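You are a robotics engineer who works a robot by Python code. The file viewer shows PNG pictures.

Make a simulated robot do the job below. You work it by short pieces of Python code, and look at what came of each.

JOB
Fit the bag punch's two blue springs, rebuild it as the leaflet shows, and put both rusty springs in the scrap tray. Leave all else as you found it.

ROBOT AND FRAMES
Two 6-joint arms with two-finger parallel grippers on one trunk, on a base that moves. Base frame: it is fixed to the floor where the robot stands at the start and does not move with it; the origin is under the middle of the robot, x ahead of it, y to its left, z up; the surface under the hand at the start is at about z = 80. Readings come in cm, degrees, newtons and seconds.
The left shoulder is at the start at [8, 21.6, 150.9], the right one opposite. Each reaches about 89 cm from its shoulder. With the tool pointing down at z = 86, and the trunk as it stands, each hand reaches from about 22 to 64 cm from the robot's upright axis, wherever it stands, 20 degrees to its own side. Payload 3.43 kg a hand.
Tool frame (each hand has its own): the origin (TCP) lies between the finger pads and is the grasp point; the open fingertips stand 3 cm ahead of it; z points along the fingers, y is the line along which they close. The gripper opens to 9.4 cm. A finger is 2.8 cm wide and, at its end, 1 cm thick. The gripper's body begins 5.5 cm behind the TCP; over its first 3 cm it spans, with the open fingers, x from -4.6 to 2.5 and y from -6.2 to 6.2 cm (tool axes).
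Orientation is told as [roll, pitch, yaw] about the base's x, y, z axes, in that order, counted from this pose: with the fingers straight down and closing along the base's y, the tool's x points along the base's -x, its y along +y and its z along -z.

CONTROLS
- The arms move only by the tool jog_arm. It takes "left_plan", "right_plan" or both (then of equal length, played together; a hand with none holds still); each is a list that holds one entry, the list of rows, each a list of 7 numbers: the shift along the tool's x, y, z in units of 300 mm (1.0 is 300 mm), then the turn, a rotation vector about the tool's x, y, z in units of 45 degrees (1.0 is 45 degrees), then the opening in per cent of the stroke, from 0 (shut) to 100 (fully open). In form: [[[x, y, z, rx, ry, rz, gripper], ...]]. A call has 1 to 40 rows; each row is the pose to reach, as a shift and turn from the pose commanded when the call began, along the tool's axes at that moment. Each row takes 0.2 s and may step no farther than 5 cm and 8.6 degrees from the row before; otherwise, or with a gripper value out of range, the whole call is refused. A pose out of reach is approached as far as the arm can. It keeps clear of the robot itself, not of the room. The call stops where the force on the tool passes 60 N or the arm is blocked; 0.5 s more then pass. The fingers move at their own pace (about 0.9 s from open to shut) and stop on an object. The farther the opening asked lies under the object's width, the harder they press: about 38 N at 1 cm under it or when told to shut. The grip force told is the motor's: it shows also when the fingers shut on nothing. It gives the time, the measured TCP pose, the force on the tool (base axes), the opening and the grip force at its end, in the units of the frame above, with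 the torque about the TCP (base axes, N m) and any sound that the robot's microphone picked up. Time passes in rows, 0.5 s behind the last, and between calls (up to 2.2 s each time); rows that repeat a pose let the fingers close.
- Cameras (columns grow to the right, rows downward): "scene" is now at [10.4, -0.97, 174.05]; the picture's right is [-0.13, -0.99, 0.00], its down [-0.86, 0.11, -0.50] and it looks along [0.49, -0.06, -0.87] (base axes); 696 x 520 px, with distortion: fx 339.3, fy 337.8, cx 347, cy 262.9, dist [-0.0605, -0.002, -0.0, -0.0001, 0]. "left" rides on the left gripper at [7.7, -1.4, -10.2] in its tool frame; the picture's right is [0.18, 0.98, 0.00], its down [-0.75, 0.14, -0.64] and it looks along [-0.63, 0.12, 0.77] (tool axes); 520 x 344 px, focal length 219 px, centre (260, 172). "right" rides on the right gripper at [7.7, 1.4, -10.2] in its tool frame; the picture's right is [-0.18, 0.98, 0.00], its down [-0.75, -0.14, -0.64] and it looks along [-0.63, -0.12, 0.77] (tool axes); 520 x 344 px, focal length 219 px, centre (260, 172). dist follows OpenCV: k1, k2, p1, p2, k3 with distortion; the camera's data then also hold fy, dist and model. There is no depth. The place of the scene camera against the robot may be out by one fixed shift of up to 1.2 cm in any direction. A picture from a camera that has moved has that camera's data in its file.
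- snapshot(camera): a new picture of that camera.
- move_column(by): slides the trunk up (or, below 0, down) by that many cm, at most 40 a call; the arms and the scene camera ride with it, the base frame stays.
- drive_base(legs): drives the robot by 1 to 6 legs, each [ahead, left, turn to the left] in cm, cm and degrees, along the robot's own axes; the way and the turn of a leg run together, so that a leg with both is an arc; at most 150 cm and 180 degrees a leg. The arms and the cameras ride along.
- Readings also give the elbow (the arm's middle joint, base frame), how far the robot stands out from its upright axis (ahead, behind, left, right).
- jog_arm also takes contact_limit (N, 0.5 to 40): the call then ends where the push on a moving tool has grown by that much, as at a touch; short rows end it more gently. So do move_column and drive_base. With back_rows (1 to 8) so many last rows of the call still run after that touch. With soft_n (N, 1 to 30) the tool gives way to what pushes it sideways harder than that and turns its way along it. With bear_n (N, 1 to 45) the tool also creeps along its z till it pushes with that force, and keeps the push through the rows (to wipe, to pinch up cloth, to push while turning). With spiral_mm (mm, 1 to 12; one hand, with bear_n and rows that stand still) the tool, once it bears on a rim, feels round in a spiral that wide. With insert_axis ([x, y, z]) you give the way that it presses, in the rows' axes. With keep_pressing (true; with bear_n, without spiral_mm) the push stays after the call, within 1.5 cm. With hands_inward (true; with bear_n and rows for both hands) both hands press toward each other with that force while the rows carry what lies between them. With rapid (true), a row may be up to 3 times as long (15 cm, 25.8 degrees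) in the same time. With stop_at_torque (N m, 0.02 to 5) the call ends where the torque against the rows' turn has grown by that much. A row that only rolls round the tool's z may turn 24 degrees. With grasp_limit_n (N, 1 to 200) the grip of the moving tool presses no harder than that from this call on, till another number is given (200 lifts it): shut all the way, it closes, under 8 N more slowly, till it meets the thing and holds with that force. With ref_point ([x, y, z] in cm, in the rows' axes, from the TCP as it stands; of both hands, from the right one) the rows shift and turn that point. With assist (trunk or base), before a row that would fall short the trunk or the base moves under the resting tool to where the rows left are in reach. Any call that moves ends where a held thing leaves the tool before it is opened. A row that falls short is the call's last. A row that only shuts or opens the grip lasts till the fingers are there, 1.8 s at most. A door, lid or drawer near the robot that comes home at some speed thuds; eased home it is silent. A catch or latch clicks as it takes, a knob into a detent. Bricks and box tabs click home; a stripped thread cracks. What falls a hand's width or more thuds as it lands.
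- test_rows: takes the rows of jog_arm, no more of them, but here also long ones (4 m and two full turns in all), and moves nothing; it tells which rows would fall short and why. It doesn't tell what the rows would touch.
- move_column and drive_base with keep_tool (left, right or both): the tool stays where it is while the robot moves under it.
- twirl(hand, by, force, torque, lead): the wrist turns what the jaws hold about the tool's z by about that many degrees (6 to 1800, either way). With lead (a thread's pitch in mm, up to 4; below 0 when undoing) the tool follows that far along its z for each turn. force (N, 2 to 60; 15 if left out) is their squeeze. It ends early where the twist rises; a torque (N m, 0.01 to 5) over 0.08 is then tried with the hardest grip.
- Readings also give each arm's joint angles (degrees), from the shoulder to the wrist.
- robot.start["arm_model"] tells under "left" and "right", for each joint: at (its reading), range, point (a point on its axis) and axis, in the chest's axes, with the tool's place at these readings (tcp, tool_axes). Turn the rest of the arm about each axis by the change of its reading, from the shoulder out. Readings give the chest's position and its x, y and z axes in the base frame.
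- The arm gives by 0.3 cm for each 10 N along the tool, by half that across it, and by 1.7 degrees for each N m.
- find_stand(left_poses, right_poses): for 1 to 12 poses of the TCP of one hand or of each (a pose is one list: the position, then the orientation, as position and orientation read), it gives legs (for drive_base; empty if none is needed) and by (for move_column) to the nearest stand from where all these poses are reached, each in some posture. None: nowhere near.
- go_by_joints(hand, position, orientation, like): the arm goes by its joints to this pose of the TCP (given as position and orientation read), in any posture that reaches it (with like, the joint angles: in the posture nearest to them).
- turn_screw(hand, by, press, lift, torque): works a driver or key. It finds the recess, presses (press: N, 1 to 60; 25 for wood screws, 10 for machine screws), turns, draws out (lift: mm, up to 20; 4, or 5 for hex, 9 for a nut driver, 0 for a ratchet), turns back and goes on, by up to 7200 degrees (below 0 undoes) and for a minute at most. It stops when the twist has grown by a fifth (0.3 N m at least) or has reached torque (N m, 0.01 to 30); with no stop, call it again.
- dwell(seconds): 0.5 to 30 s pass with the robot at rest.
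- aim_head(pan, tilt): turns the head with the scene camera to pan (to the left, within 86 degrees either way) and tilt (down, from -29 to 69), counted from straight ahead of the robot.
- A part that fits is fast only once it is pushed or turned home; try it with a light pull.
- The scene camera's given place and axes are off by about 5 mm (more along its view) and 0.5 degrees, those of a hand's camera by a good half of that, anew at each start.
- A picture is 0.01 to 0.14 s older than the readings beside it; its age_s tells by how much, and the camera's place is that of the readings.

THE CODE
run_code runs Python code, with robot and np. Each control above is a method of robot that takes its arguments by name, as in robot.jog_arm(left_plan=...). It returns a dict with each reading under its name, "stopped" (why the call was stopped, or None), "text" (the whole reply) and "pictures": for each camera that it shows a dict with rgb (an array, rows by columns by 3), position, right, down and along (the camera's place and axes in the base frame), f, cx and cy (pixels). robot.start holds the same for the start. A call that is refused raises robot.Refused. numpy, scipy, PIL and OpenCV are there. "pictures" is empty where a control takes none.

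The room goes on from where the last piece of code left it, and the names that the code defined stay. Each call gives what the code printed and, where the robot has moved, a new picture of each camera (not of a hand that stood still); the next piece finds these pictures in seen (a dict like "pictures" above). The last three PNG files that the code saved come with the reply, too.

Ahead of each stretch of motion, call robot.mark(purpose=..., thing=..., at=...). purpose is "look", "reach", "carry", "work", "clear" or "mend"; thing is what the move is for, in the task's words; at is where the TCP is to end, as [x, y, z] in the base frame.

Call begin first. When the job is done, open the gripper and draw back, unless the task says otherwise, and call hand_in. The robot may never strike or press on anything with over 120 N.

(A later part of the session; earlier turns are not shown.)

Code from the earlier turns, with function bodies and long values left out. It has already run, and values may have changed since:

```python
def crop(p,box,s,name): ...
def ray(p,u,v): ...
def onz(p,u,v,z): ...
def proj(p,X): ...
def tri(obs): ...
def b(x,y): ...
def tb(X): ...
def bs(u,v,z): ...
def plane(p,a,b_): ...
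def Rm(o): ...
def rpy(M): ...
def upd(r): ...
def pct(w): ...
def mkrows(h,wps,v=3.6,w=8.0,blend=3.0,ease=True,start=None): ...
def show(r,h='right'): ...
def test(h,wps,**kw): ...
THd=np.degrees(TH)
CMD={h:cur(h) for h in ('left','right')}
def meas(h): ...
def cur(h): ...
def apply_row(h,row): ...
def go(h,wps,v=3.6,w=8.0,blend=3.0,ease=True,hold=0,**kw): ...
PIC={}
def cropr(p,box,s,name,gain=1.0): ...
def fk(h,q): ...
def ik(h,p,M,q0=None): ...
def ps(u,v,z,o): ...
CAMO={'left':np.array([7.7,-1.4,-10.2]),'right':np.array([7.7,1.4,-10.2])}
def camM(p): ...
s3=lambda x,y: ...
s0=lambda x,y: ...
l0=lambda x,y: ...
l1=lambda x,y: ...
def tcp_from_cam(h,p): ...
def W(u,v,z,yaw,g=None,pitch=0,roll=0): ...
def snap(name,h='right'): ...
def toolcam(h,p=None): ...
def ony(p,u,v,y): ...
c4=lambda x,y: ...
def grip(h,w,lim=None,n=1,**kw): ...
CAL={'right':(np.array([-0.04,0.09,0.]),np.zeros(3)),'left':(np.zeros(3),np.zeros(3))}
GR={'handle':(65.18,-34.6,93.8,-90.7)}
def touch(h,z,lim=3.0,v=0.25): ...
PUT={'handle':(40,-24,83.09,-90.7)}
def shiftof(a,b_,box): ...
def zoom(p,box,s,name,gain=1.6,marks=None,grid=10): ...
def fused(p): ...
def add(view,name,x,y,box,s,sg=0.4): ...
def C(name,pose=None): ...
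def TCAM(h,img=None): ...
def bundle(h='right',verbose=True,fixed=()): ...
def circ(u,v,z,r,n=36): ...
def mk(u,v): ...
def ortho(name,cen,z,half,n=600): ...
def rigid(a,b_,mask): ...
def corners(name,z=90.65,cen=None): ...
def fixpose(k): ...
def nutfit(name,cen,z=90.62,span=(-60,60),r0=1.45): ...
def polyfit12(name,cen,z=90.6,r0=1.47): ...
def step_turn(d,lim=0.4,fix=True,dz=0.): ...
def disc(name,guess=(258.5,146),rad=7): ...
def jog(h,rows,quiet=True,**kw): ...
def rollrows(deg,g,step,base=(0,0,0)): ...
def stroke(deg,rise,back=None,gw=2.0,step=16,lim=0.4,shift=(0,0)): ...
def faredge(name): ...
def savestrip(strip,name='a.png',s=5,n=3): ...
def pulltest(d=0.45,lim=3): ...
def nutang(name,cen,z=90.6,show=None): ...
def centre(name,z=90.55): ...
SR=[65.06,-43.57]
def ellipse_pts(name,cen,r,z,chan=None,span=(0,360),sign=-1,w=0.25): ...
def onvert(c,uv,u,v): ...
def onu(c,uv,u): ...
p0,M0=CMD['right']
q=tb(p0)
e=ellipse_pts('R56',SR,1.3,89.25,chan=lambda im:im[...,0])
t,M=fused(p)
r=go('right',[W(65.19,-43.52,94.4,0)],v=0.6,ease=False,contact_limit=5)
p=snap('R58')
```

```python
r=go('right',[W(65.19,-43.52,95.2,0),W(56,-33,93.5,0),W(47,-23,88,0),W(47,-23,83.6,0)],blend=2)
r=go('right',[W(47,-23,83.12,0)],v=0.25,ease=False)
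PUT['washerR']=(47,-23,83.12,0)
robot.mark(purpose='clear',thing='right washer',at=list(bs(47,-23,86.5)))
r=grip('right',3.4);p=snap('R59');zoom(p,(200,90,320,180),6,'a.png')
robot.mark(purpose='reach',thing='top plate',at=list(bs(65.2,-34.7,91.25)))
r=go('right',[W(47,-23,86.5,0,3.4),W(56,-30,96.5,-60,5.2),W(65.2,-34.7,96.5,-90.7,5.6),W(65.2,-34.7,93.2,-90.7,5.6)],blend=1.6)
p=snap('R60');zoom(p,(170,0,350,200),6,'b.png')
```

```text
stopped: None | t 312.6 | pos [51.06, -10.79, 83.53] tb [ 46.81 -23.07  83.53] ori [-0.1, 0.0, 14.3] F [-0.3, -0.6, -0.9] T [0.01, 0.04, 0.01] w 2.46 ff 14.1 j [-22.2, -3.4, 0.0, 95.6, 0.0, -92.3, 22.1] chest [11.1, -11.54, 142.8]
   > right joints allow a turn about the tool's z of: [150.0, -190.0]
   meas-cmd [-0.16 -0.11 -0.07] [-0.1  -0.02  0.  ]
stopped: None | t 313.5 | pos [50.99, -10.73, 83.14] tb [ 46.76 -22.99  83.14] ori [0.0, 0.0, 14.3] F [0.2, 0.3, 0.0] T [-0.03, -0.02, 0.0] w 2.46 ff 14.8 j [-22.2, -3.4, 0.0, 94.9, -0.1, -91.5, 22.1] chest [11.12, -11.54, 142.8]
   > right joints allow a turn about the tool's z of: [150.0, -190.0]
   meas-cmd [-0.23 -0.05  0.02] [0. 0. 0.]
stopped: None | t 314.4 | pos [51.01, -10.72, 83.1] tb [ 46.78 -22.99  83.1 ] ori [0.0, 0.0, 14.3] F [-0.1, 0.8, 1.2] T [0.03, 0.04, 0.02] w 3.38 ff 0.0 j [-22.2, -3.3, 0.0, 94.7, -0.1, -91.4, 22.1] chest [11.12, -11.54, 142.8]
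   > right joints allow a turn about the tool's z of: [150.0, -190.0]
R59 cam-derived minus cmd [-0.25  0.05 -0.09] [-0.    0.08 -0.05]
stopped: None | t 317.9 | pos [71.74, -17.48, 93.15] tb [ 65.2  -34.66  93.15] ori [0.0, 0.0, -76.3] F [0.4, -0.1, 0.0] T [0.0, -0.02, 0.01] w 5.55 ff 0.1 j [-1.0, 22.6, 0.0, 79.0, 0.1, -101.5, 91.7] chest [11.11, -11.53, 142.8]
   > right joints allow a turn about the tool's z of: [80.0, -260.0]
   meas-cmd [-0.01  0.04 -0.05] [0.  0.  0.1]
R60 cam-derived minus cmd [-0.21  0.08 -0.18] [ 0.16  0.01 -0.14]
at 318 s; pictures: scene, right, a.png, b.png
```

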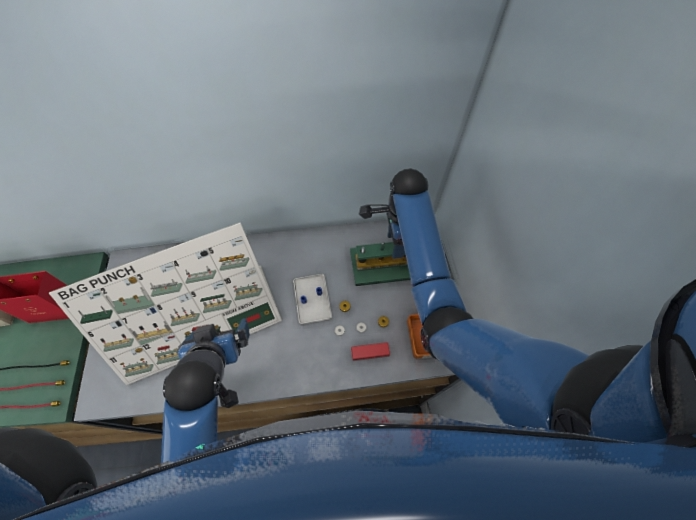

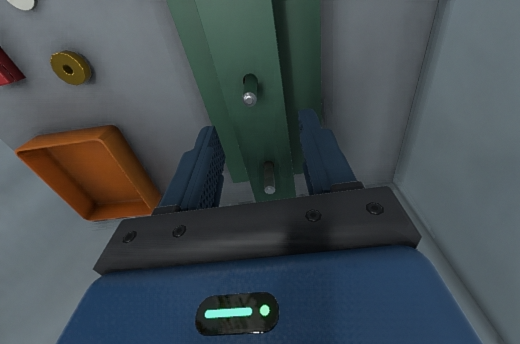

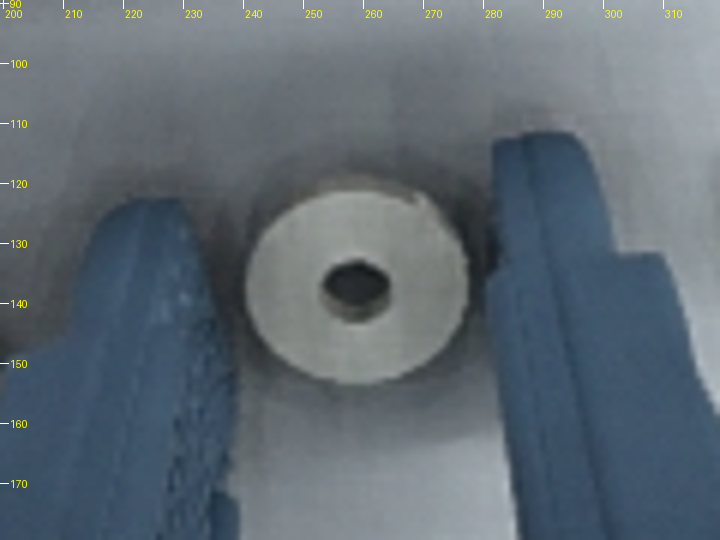

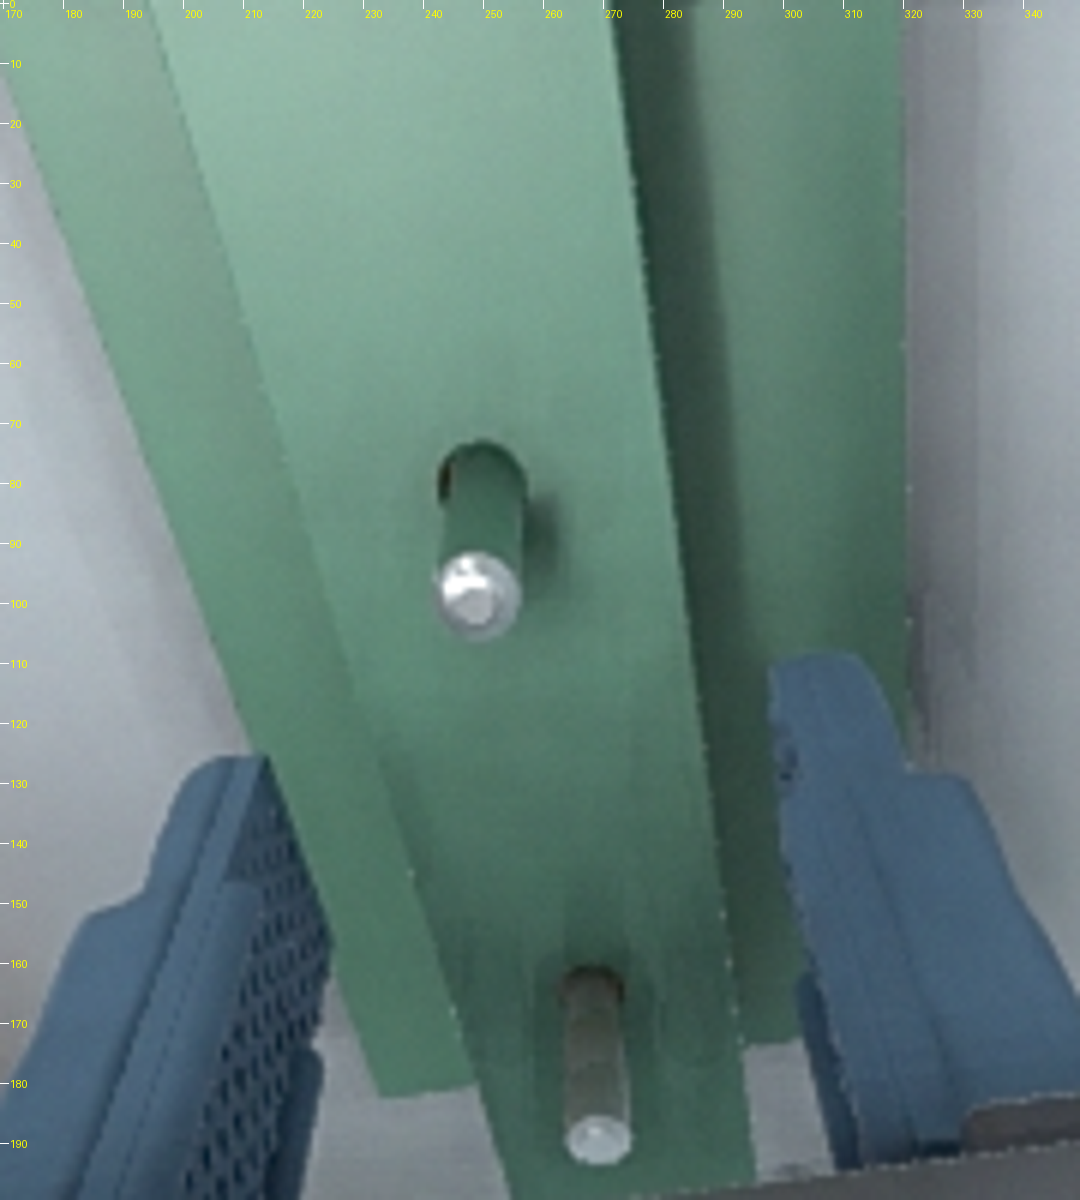

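```python
tc=TCAM('right');z6=lambda x,y:(170+x/6-.5,y/6-.5)
zt=93.15-88.93
A,B=[onz(tc,*z6(*q),zt) for q in[(152,0),(510,1195)]];C_,D=[onz(tc,*z6(*q),zt) for q in[(612,0),(757,1180)]]
print(A,B,C_,D)
for P1,P2 in((A,B),(C_,D)): print('y at x=0',np.interp(0,[P2[0],P1[0]],[P2[1],P1[1]]).round(3),'deg',np.degrees(np.arctan2(P1[1]-P2[1],P1[0]-P2[0])).round(2))
print('pins',onz(tc,*z6(475,605),93.15-91.85),onz(tc,*z6(598,1145),93.15-91.85))
```

```text
[ 7.94 -1.86  4.22] [-7.52 -1.9   4.22] [7.19 2.08 4.22] [-7.91  2.06  4.22]
y at x=0 -1.877 deg 0.14
y at x=0 2.069 deg 0.08
pins [3.27 0.09 1.3 ] [-3.76  0.07  1.3 ]
at 318 s; pictures: none, as the robot has not moved
```

```python
PL=[65.28,-34.8]
r=go('right',[W(*PL,91.25,-90.8,5.0)],v=1.2,hold=1)
r=grip('right',3.35)
p=snap('R61');zoom(p,(170,0,350,200),5,'a.png')
GR['plate']=(*PL,91.25,-90.8)
robot.mark(purpose='carry',thing='top plate',at=list(bs(53.8,-35.5,83.2)))
r=go('right',[W(*PL,96.2,-90.8)],v=0.5,ease=False,contact_limit=7)
p=snap('R62');zoom(p,(170,0,350,200),5,'b.png');crop(robot.snapshot(camera='scene')['pictures']['scene'],(330,200,450,300),8,'c.png')
```

```text
stopped: None | t 320.0 | pos [71.77, -17.57, 91.2] tb [ 65.21 -34.75  91.2 ] ori [-0.1, 0.0, -76.3] F [0.1, 0.3, -0.1] T [0.02, 0.0, -0.04] w 5.02 ff 0.0 j [-0.9, 22.6, 0.0, 75.5, 0.1, -98.2, 91.5] chest [11.13, -11.54, 142.8]
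   > right joints allow a turn about the tool's z of: [80.0, -260.0]
   meas-cmd [-0.08  0.03 -0.05] [-0.02  0.1   0.2 ]
stopped: None | t 320.7 | pos [71.79, -17.56, 91.17] tb [ 65.23 -34.75  91.17] ori [-0.1, 0.0, -76.3] F [-0.4, 0.1, -0.1] T [0.0, 0.0, -0.01] w 3.96 ff 24.4 j [-0.9, 22.6, 0.0, 75.4, 0.1, -98.1, 91.5] chest [11.13, -11.54, 142.8]
   > right joints allow a turn about the tool's z of: [80.0, -260.0]
R61 cam-derived minus cmd [-0.02  0.05 -0.17] [0.24 0.06 0.1 ]
stopped: None | t 323.1 | pos [71.78, -17.68, 96.12] tb [ 65.19 -34.86  96.12] ori [-0.1, 0.0, -76.3] F [0.0, 0.3, -2.0] T [-0.02, -0.02, -0.03] w 3.96 ff 24.5 j [-0.8, 23.5, 0.0, 83.2, 0.1, -106.7, 91.5] chest [11.15, -11.54, 142.8]
   > right joints allow a turn about the tool's z of: [80.0, -260.0]
   meas-cmd [-0.07 -0.08 -0.08] [-0.02  0.1   0.2 ]
R62 cam-derived minus cmd [ 0.05  0.07 -0.14] [0.15 0.01 0.06]
at 323 s; pictures: scene, right, a.png, b.png, c.png
```

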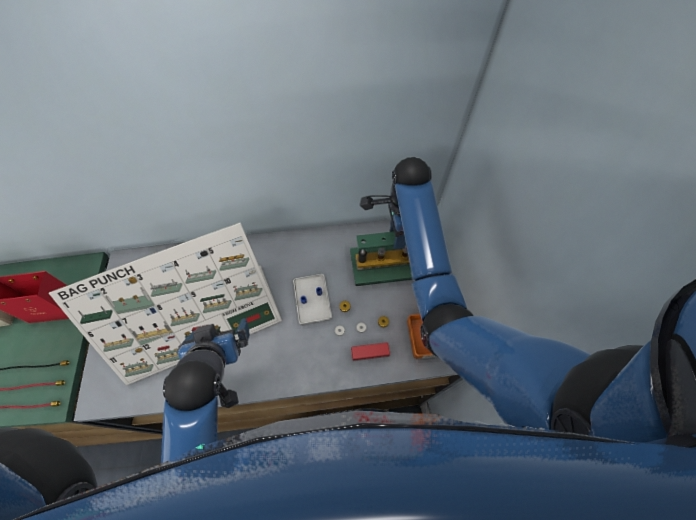

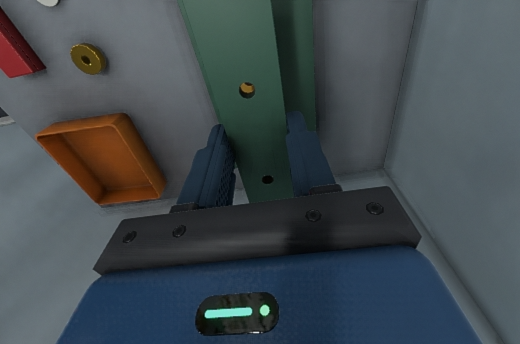

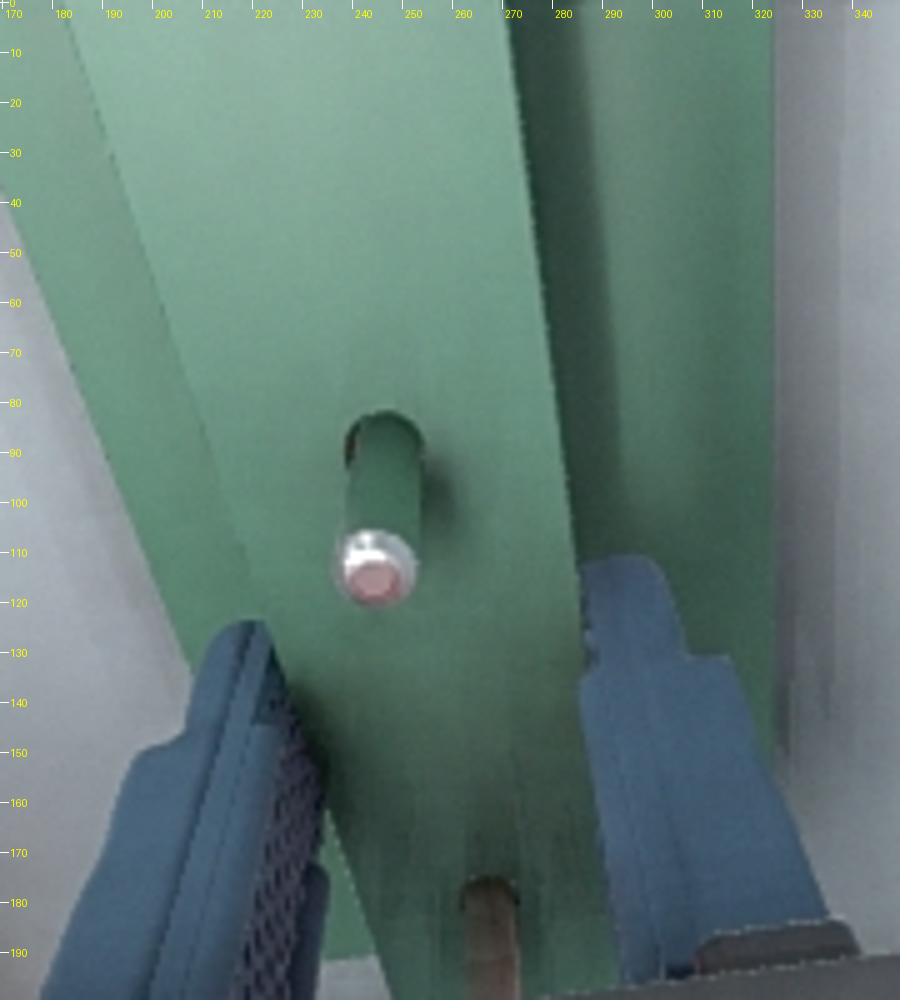

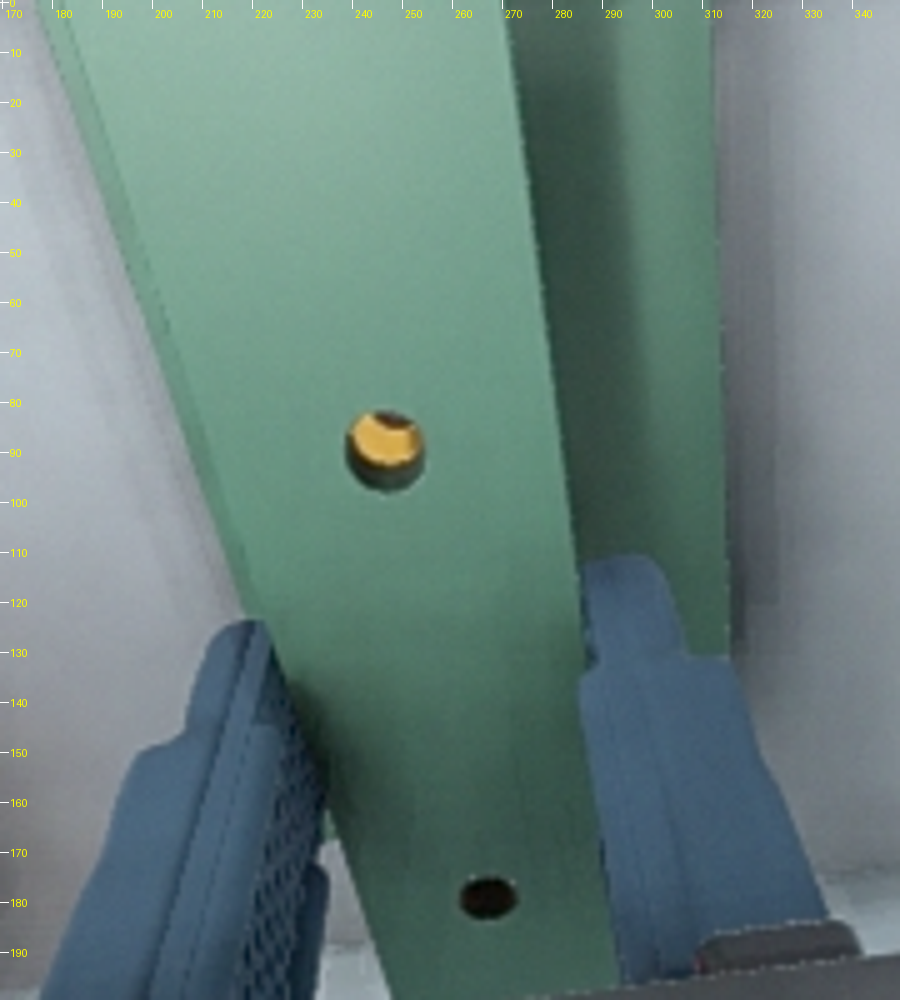

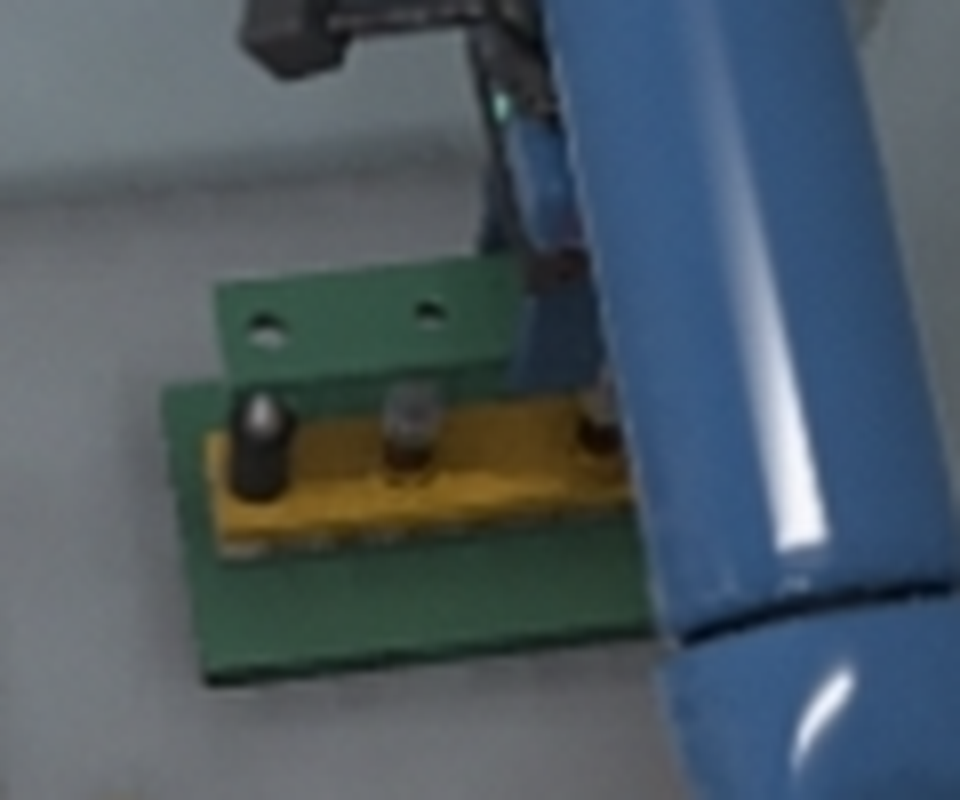

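```python
r=go('right',[W(53.8,-35.5,95.8,-90.8),W(53.8,-35.5,83.9,-90.8)],blend=4)
r=touch('right',82.8,lim=3,v=0.2)
PUT['plate']=(53.8,-35.5,CMD['right'][0][2],-90.8)
p=snap('R63');zoom(p,(170,0,350,200),4,'a.png')
robot.mark(purpose='clear',thing='top plate',at=list(bs(53.8,-35.5,87)))
r=grip('right',5.0)
p=snap('R64');zoom(p,(170,0,520,230),4,'b.png')
```

```text
stopped: None | t 325.2 | pos [60.73, -21.15, 83.87] tb [ 53.62 -35.49  83.87] ori [-0.1, 0.0, -76.3] F [-0.3, -0.2, -2.3] T [-0.03, 0.0, 0.01] w 3.96 ff 24.5 j [-0.1, 3.5, 0.0, 88.4, 0.1, -92.0, 90.8] chest [11.14, -11.55, 142.8]
   > right joints allow a turn about the tool's z of: [80.0, -260.0]
   meas-cmd [-0.17 -0.04 -0.03] [-0.02  0.1   0.2 ]
stopped: stopped in row 6 (right hand): the force on the tool changed by as much as was asked; the commanded pose now lies on the row's line, as far along as the tool got | t 326.9 | pos [60.81, -21.08, 83.02] tb [ 53.72 -35.45  83.02] ori [-0.1, 0.0, -76.3] F [0.1, -0.7, -1.3] T [0.02, -0.02, -0.01] w 3.96 ff 23.9 j [-0.1, 3.6, 0.0, 86.9, 0.1, -90.6, 90.7] chest [11.16, -11.55, 142.8]
   > right joints allow a turn about the tool's z of: [80.0, -260.0]
   > stopped in row 6 (right hand): the force on the tool changed by as much as was asked; the commanded pose now lies on the row's line, as far along as the tool got
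   cmd [ 53.8  -35.5   83.02] meas-cmd [-0.09  0.03  0.  ]
R63 cam-derived minus cmd [ 0.01  0.   -0.1 ] [0.25 0.13 0.08]
stopped: None | t 327.7 | pos [60.8, -21.08, 83.01] tb [ 53.71 -35.44  83.01] ori [0.0, 0.0, -76.3] F [0.6, -0.3, 0.6] T [0.0, -0.02, 0.0] w 4.97 ff 0.1 j [-0.1, 3.6, 0.0, 86.8, 0.1, -90.5, 90.7] chest [11.12, -11.54, 142.8]
   > right joints allow a turn about the tool's z of: [80.0, -260.0]
R64 cam-derived minus cmd [ 0.01  0.01 -0.11] [0.22 0.1  0.06]
at 328 s; pictures: scene, right, a.png, b.png
```

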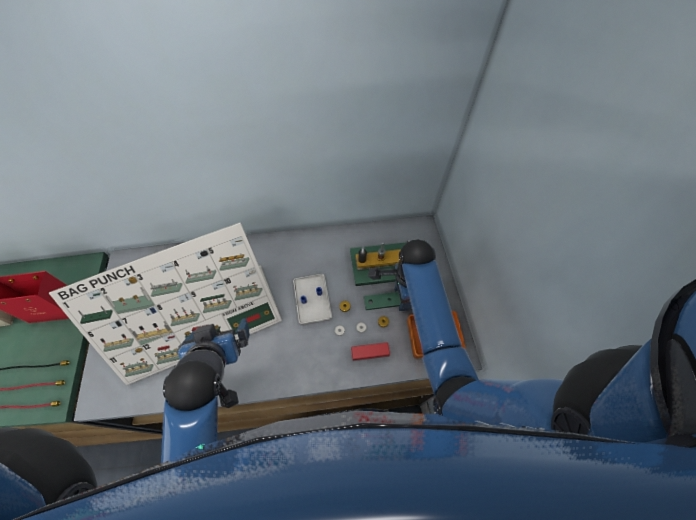

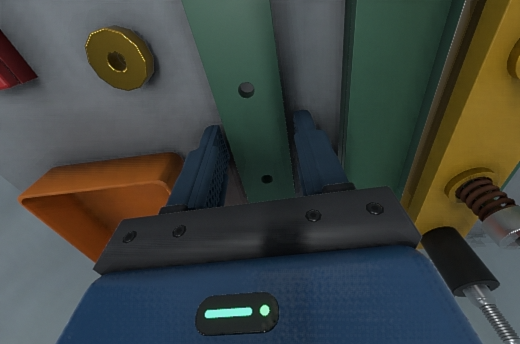

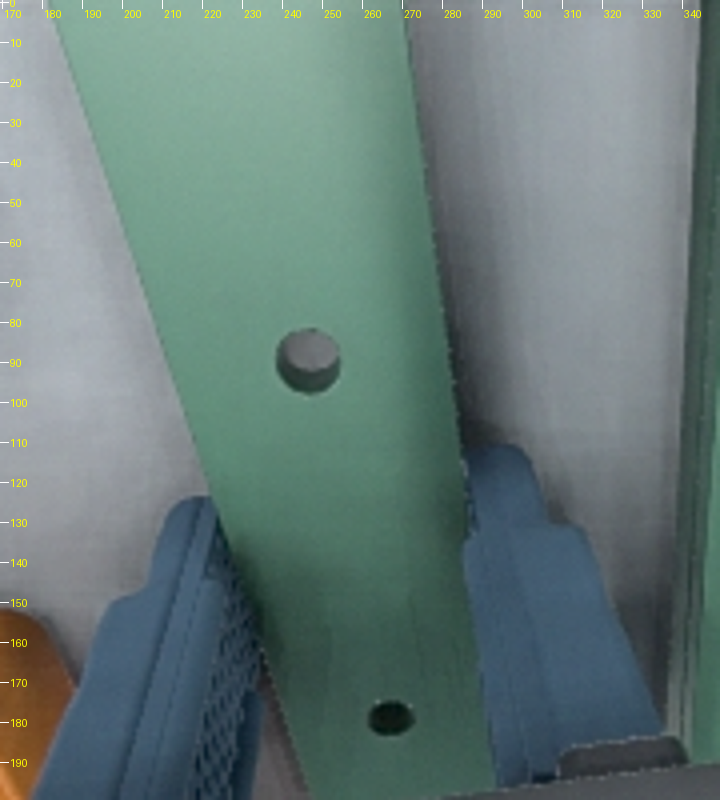

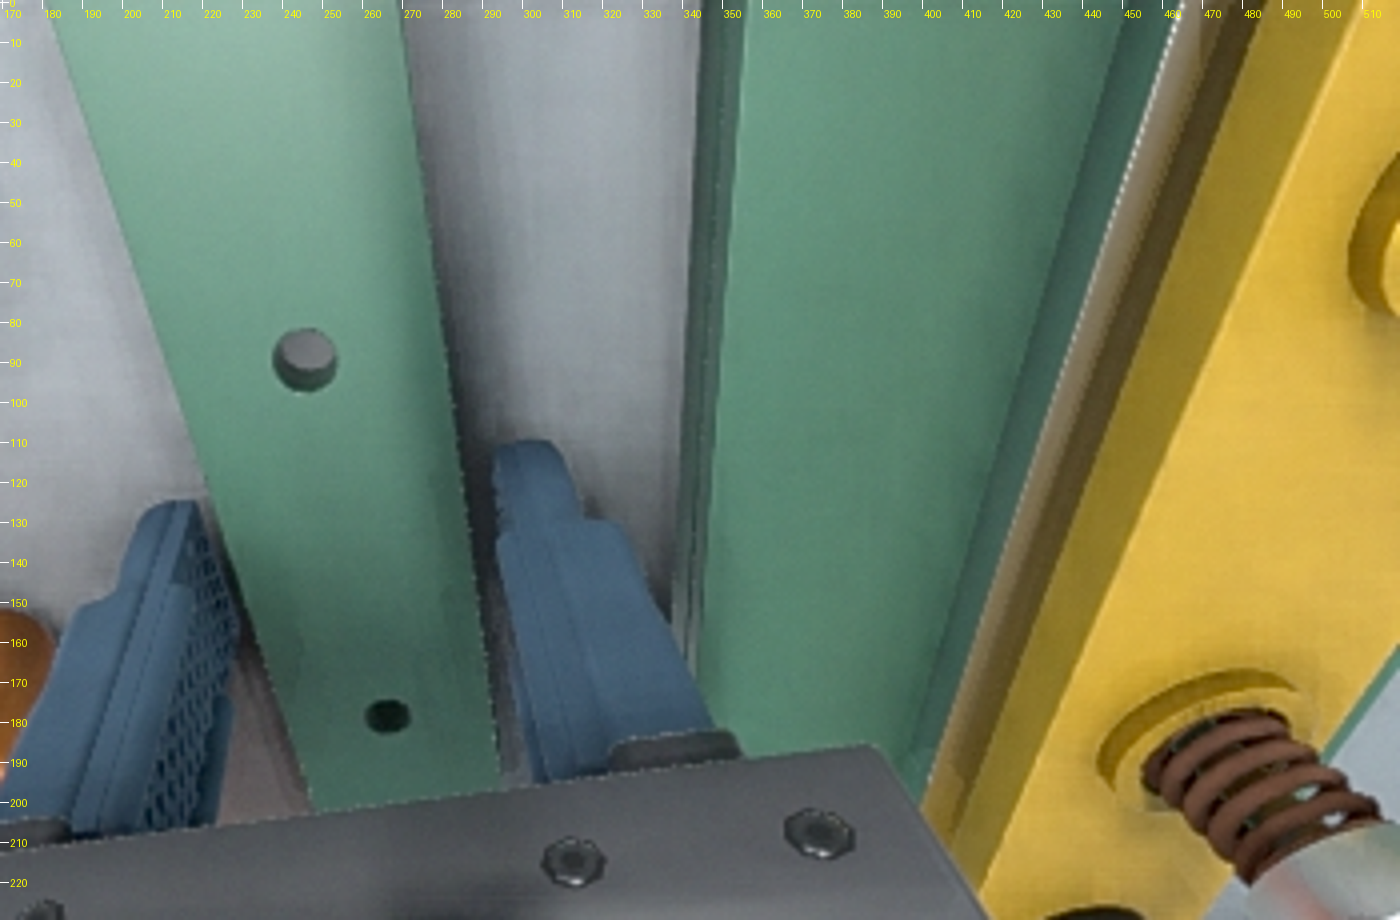

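```python
s=robot.snapshot(camera='scene')
from PIL import Image
print(s.keys())
Image.fromarray(s['pictures']['scene']['rgb']).resize((1392,1040),Image.LANCZOS).save('sc.png')
```

```text
dict_keys(['stopped', 'text', 'taken', 'pictures'])
at 328 s; pictures: sc.png
```

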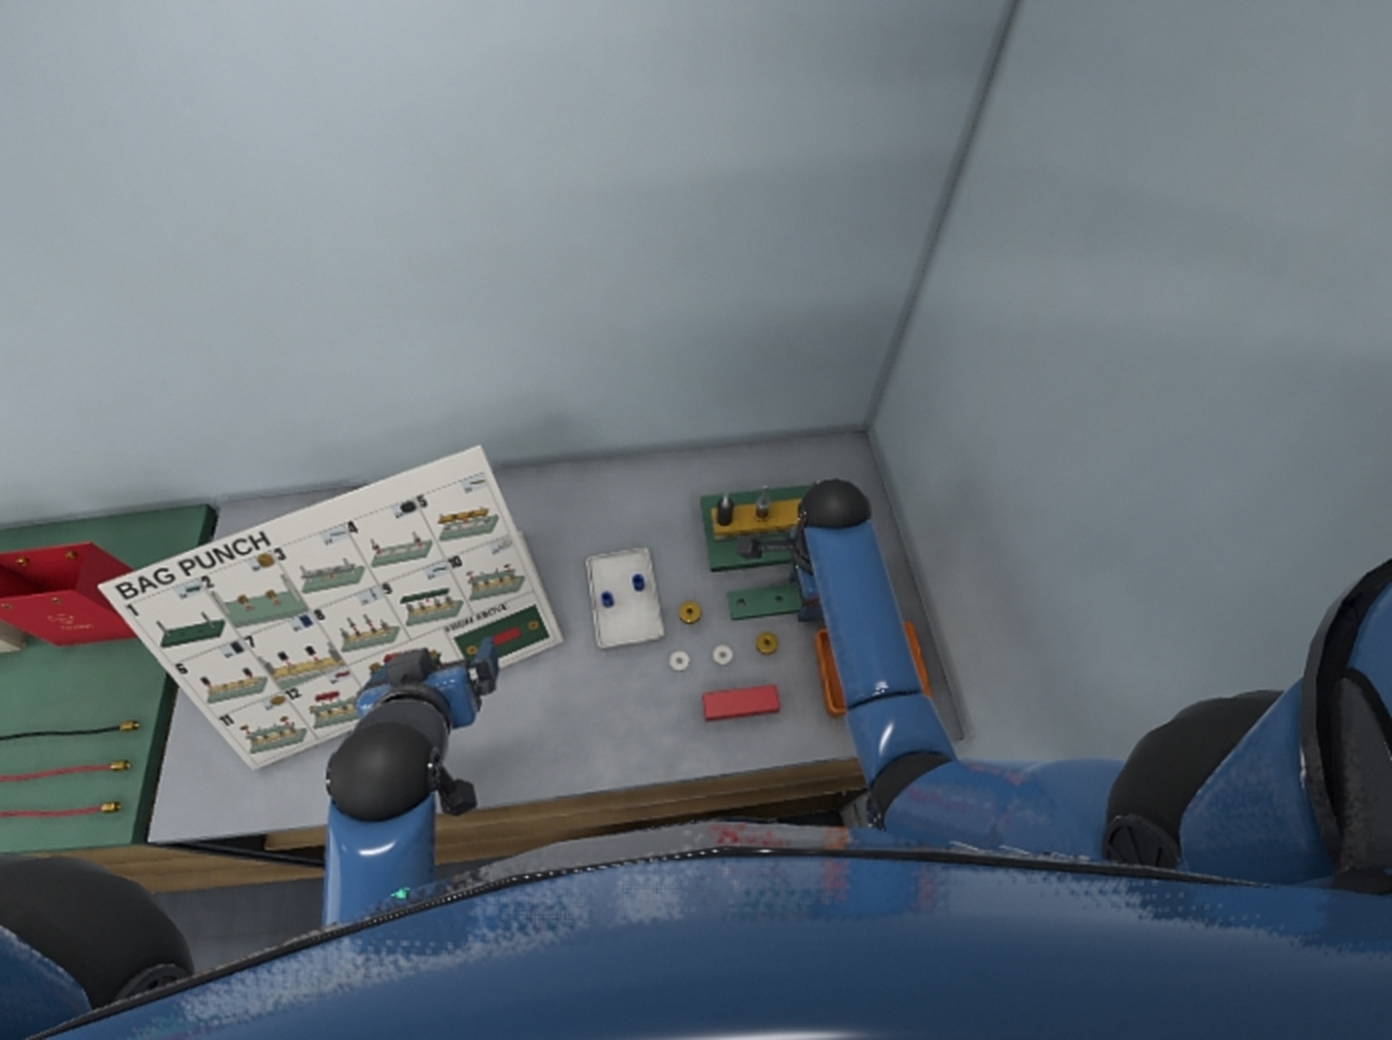

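```python
print(list(PIC.keys()))
print(CAL, CAMO)
zoom(PIC['R64'],(0,0,520,344),3,'a.png',gain=1.3,grid=20)
zoom(PIC['R63'],(0,0,520,344),3,'b.png',gain=1.3,grid=20)
zoom(PIC['R62'],(0,0,520,344),3,'c.png',gain=1.3,grid=20)
```

```text
['L1', 'S1', 'L2', 'R2', 'L3', 'R3', 'S3', 'R4', 'R5', 'R6', 'R7', 'R8', 'R9', 'R9b', 'R10', 'R11', 'R12', 'R13', 'R14', 'R15', 'R16', 'R17', 'R18', 'R19', 'R20', 'R21', 'R22', 'R23', 'R24', 'R25', 'R26', 'R27', 'R280', 'R281', 'R290', 'R291', 'R300', 'R301', 'R302', 'R303', 'R31', 'R32', 'R330', 'R331', 'R332', 'R340', 'R341', 'R35', 'R360', 'R361', 'R370', 'R371', 'R372', 'R373', 'R374', 'R375', 'R38', 'R39', 'R40', 'R41', 'R42', 'R43', 'R44', 'R45', 'R46', 'R470', 'R471', 'R472', 'R473', 'R474', 'R48', 'R49', 'R50', 'R51', 'R52', 'R53', 'R54', 'R55', 'R56', 'R57', 'R58', 'R59', 'R60', 'R61', 'R62', 'R63', 'R64']
{'right': (array([ 0.07,  0.2 , -0.14]), array([ 0.1 , -0.15,  0.27])), 'left': (array([0., 0., 0.]), array([0., 0., 0.]))} {'left': array([  7.7,  -1.4, -10.2]), 'right': array([  7.7,   1.4, -10.2])}
at 328 s; pictures: a.png, b.png, c.png
```

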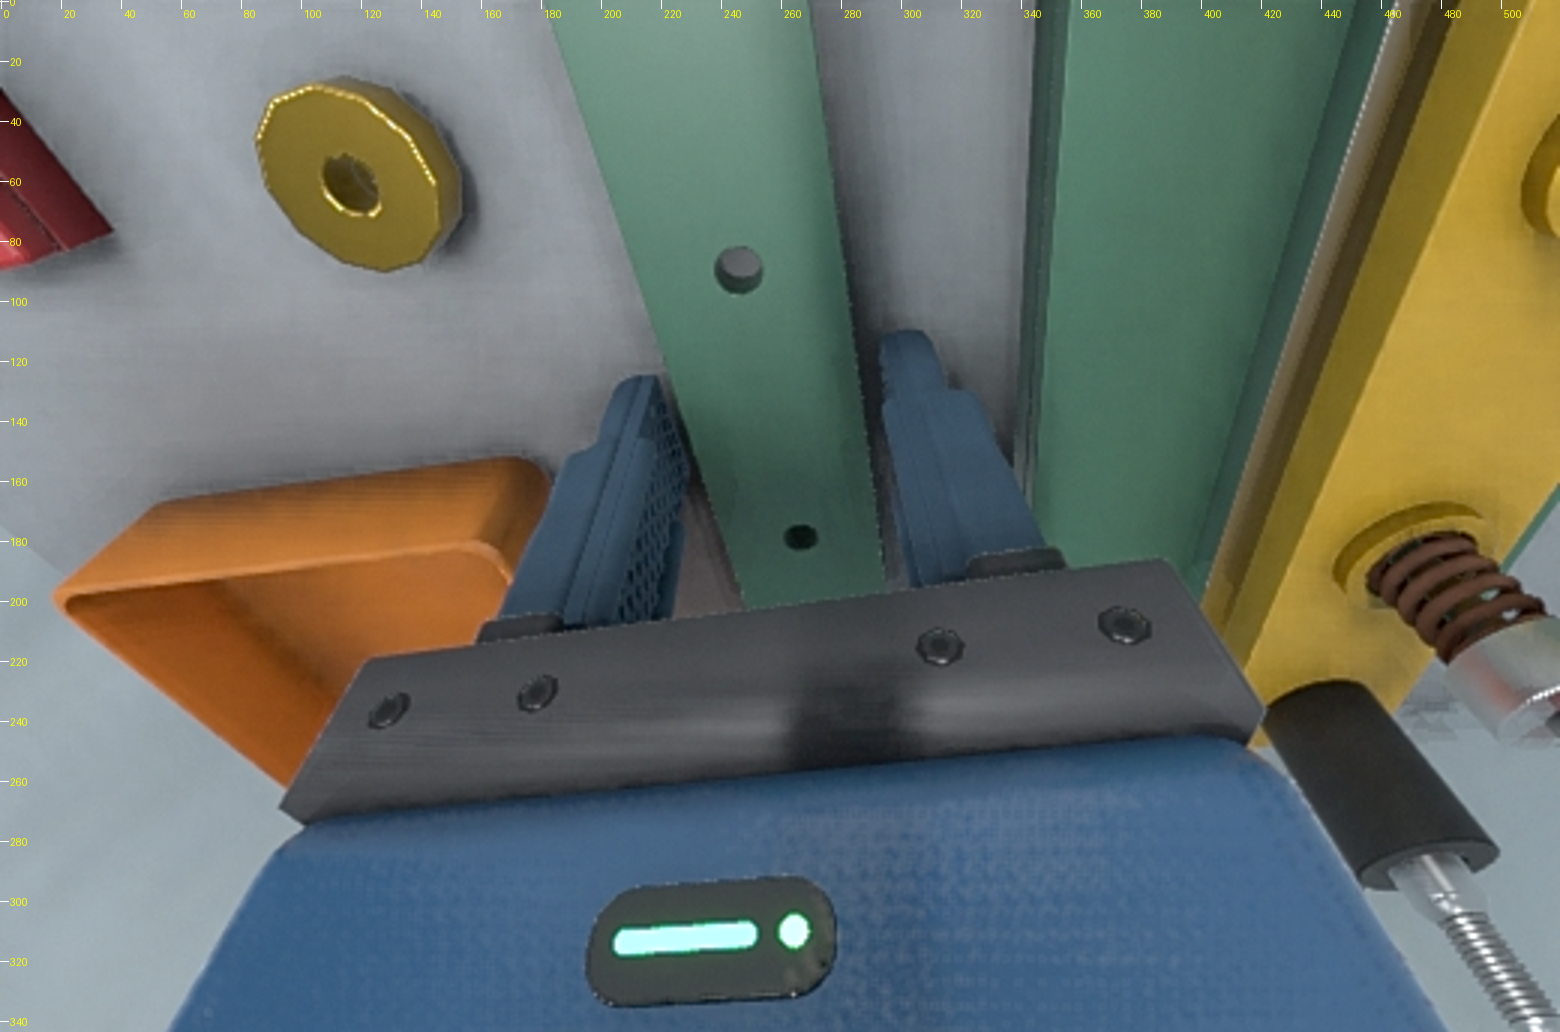

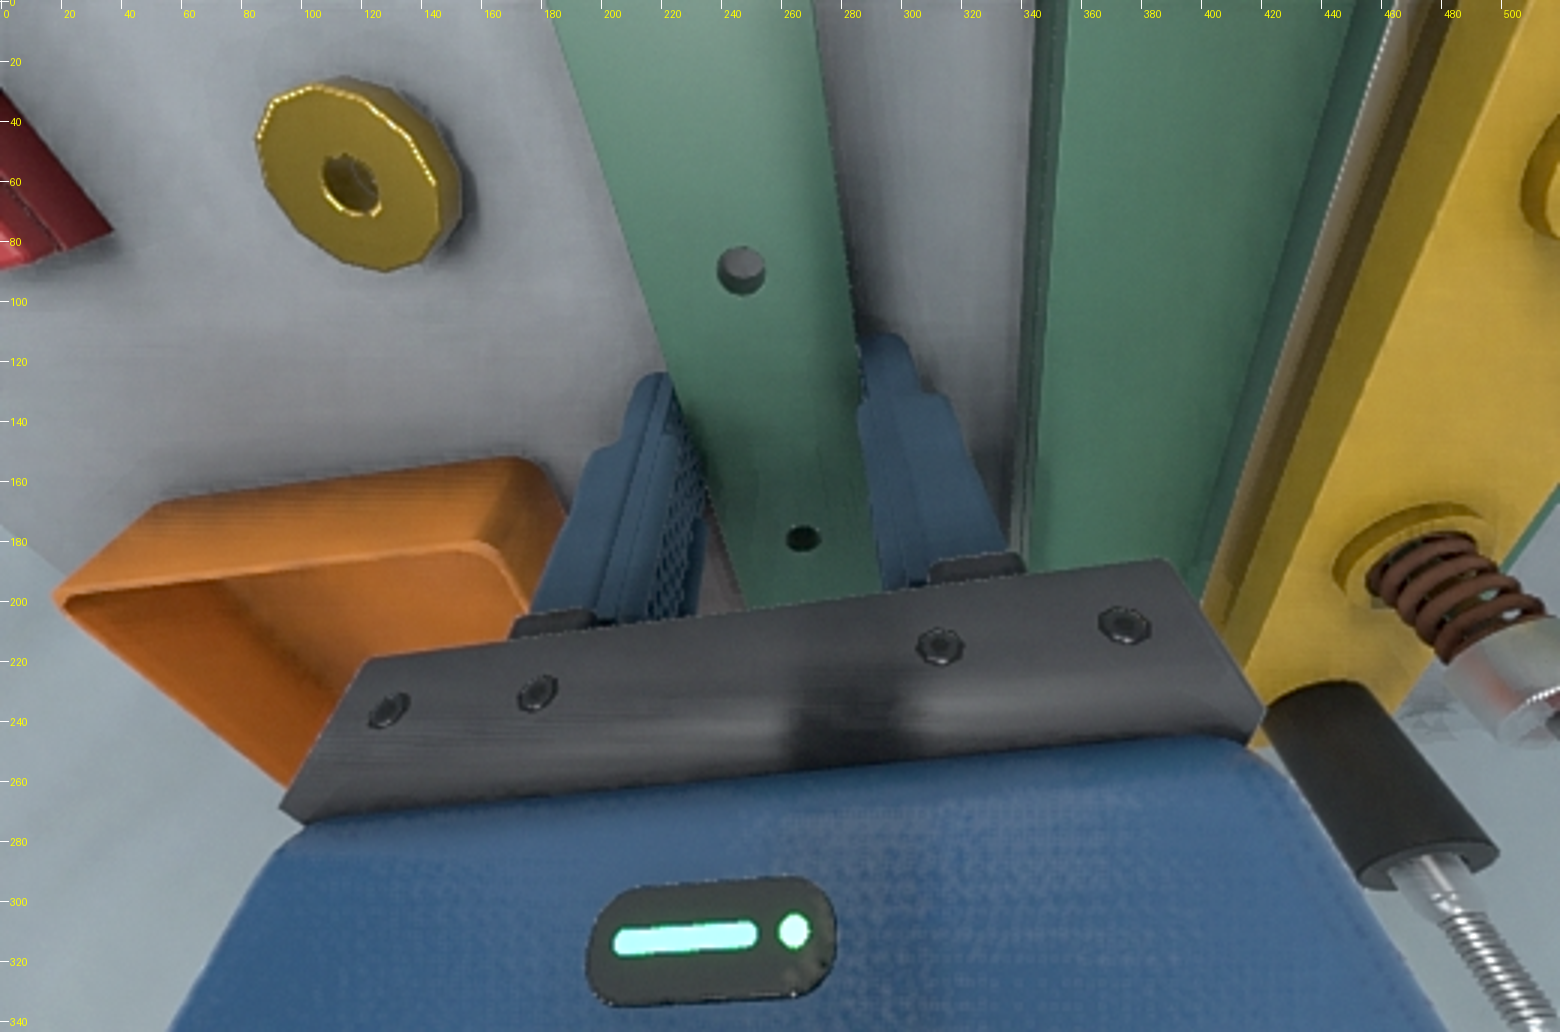

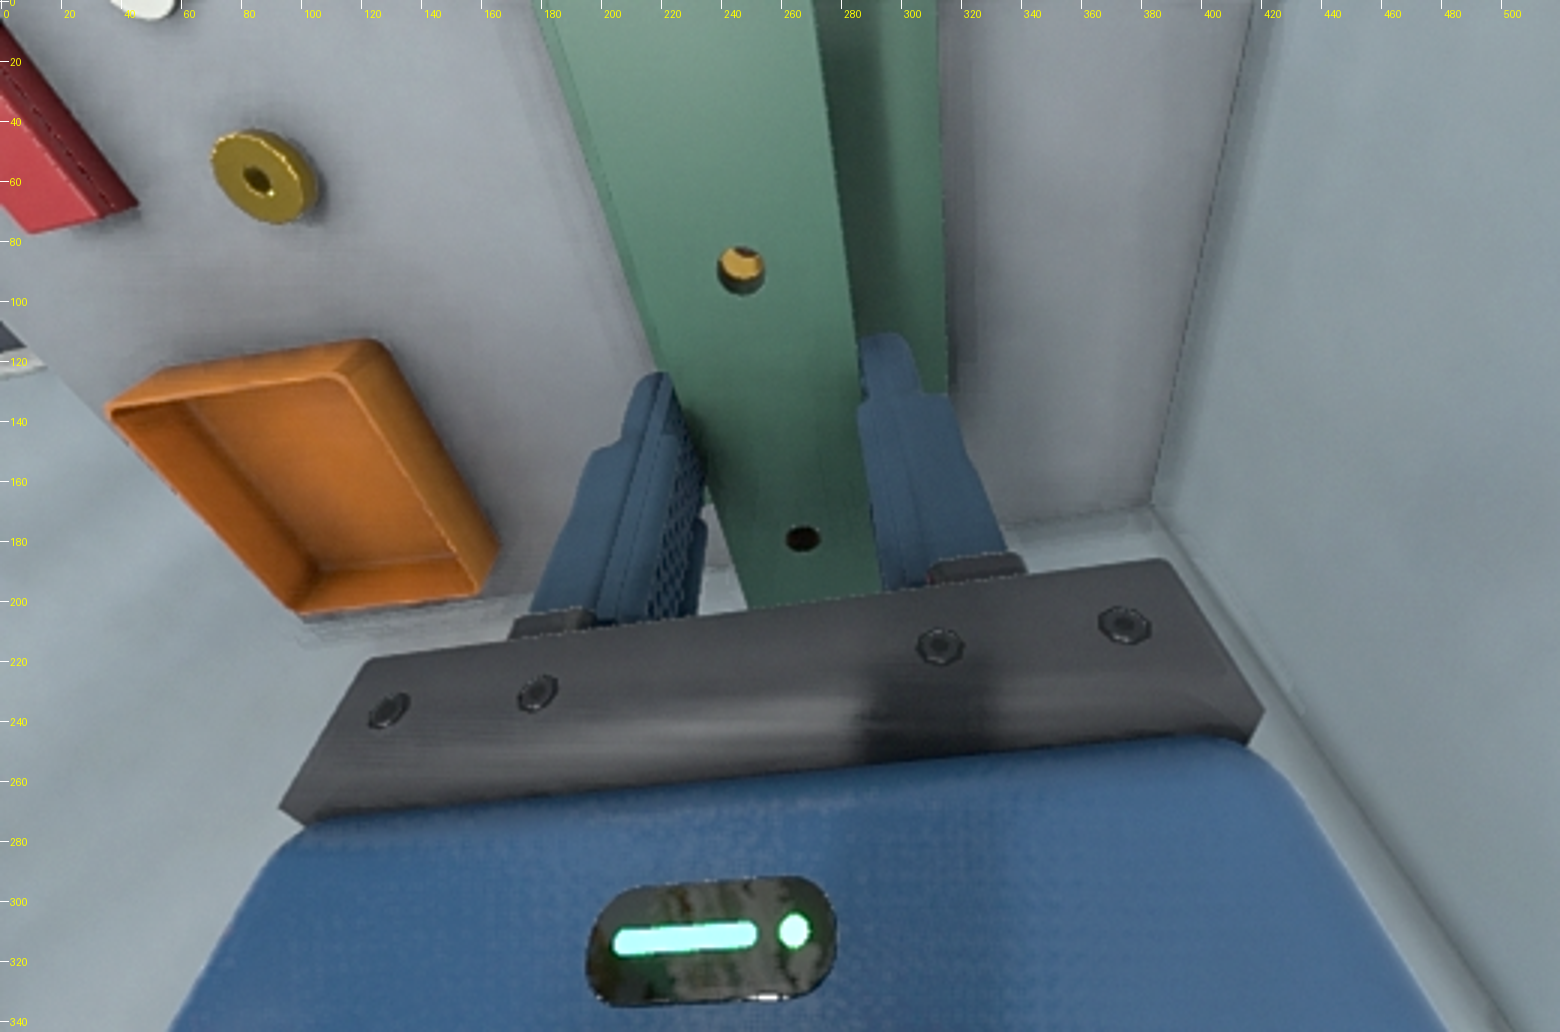

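```python
for n,p in PIC.items():
    if n in('S1','S3') or 'hand' not in p: continue
    if p['hand']!='right': continue
    c=C(n);q=proj(c,[bs(57.2,-8,81.3),bs(59.1,-12.5,81.3)])
    d=(bs(58,-10,81)-c['position'])@c['along']
    if d>0 and ((q[:,0]>0)&(q[:,0]<520)&(q[:,1]>0)&(q[:,1]<260)).any(): print(n,tb(p['cmd'][0]).round(1),round(rpy(p['cmd'][1])[2]-THd),q.round(0).tolist(),round(d,1))
zoom(PIC['R50'],(0,0,520,344),3,'a.png',gain=1.2,grid=20)
zoom(PIC['R55'],(0,0,520,344),3,'b.png',gain=1.2,grid=20)
zoom(PIC['R53'],(0,0,520,344),3,'c.png',gain=1.2,grid=20)
```

```text
R2 [ 47.4 -37.6 103.1] 0 [[470.0, 93.0], [433.0, 111.0]] 33.1
R3 [ 47.4 -37.6  95.1] 0 [[518.0, 119.0], [470.0, 138.0]] 27.1
R10 [ 65.3 -25.9  92.6] 15 [[493.0, 5.0], [425.0, 29.0]] 17.9
R11 [ 65.3 -26.   92.6] 15 [[492.0, 9.0], [424.0, 32.0]] 18.0
R12 [ 65.3 -25.9  92.6] 31 [[465.0, 78.0], [413.0, 80.0]] 21.1
R13 [ 65.2 -26.   92.7] 33 [[462.0, 84.0], [411.0, 85.0]] 21.5
R14 [ 65.2 -26.   92.7] 32 [[463.0, 83.0], [411.0, 84.0]] 21.4
R15 [ 65.3 -25.9  92.7] 31 [[465.0, 76.0], [413.0, 79.0]] 21.0
R16 [ 65.3 -25.9  92.7] 31 [[465.0, 78.0], [413.0, 80.0]] 21.1
R17 [ 65.3 -25.9  92.7] 46 [[434.0, 125.0], [395.0, 117.0]] 24.0
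R18 [ 65.5 -26.   96. ] 46 [[420.0, 111.0], [384.0, 103.0]] 26.4
R19 [ 65.3 -25.9  92.3] 37 [[456.0, 101.0], [408.0, 98.0]] 21.9
R20 [ 65.4 -25.9  92.3] 21 [[487.0, 39.0], [424.0, 53.0]] 18.9
R41 [ 65.3 -25.9  92.4] 9 [[503.0, -26.0], [427.0, 10.0]] 16.6
R42 [ 65.4 -25.9  92.4] 21 [[488.0, 33.0], [425.0, 48.0]] 18.7
R43 [ 65.4 -25.9  92.6] 38 [[455.0, 100.0], [408.0, 97.0]] 22.1
R44 [ 65.4 -25.9  92.6] 40 [[450.0, 107.0], [405.0, 102.0]] 22.6
R45 [ 65.4 -25.9  92.6] 114 [[284.0, 216.0], [280.0, 195.0]] 32.9
R46 [ 65.4 -25.9  92.5] 119 [[273.0, 218.0], [271.0, 197.0]] 33.1
R470 [ 65.4 -25.9  92.7] 119 [[272.0, 218.0], [271.0, 196.0]] 33.2
R471 [ 65.4 -25.9  92.8] 119 [[272.0, 217.0], [271.0, 195.0]] 33.3
R472 [ 65.4 -25.9  92.9] 119 [[272.0, 216.0], [270.0, 195.0]] 33.4
R473 [ 65.4 -25.9  93. ] 119 [[272.0, 216.0], [271.0, 195.0]] 33.5
R474 [ 65.4 -25.9  93.1] 119 [[272.0, 215.0], [271.0, 194.0]] 33.5
R48 [ 65.4 -25.9  93.1] 119 [[271.0, 215.0], [270.0, 193.0]] 33.6
R49 [ 53.5 -19.5  83.1] 119 [[182.0, 232.0], [163.0, 196.0]] 19.4
R50 [ 53.5 -19.5  83.1] 120 [[181.0, 232.0], [163.0, 196.0]] 19.4
R51 [ 65.4 -25.9  92.4] 90 [[337.0, 203.0], [323.0, 183.0]] 31.0
R52 [ 65.4 -25.7  92.3] 90 [[338.0, 203.0], [325.0, 183.0]] 30.7
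R53 [ 65.4 -25.7  92.3] 90 [[338.0, 203.0], [325.0, 182.0]] 30.7
R54 [ 65.4 -25.7  94.4] 90 [[334.0, 192.0], [321.0, 172.0]] 32.3
R55 [ 47.  -17.   83.1] 90 [[173.0, 238.0], [129.0, 211.0]] 20.3
R59 [ 47.  -23.   83.1] 0 [[450.0, 216.0], [391.0, 234.0]] 20.1
at 328 s; pictures: a.png, b.png, c.png
```

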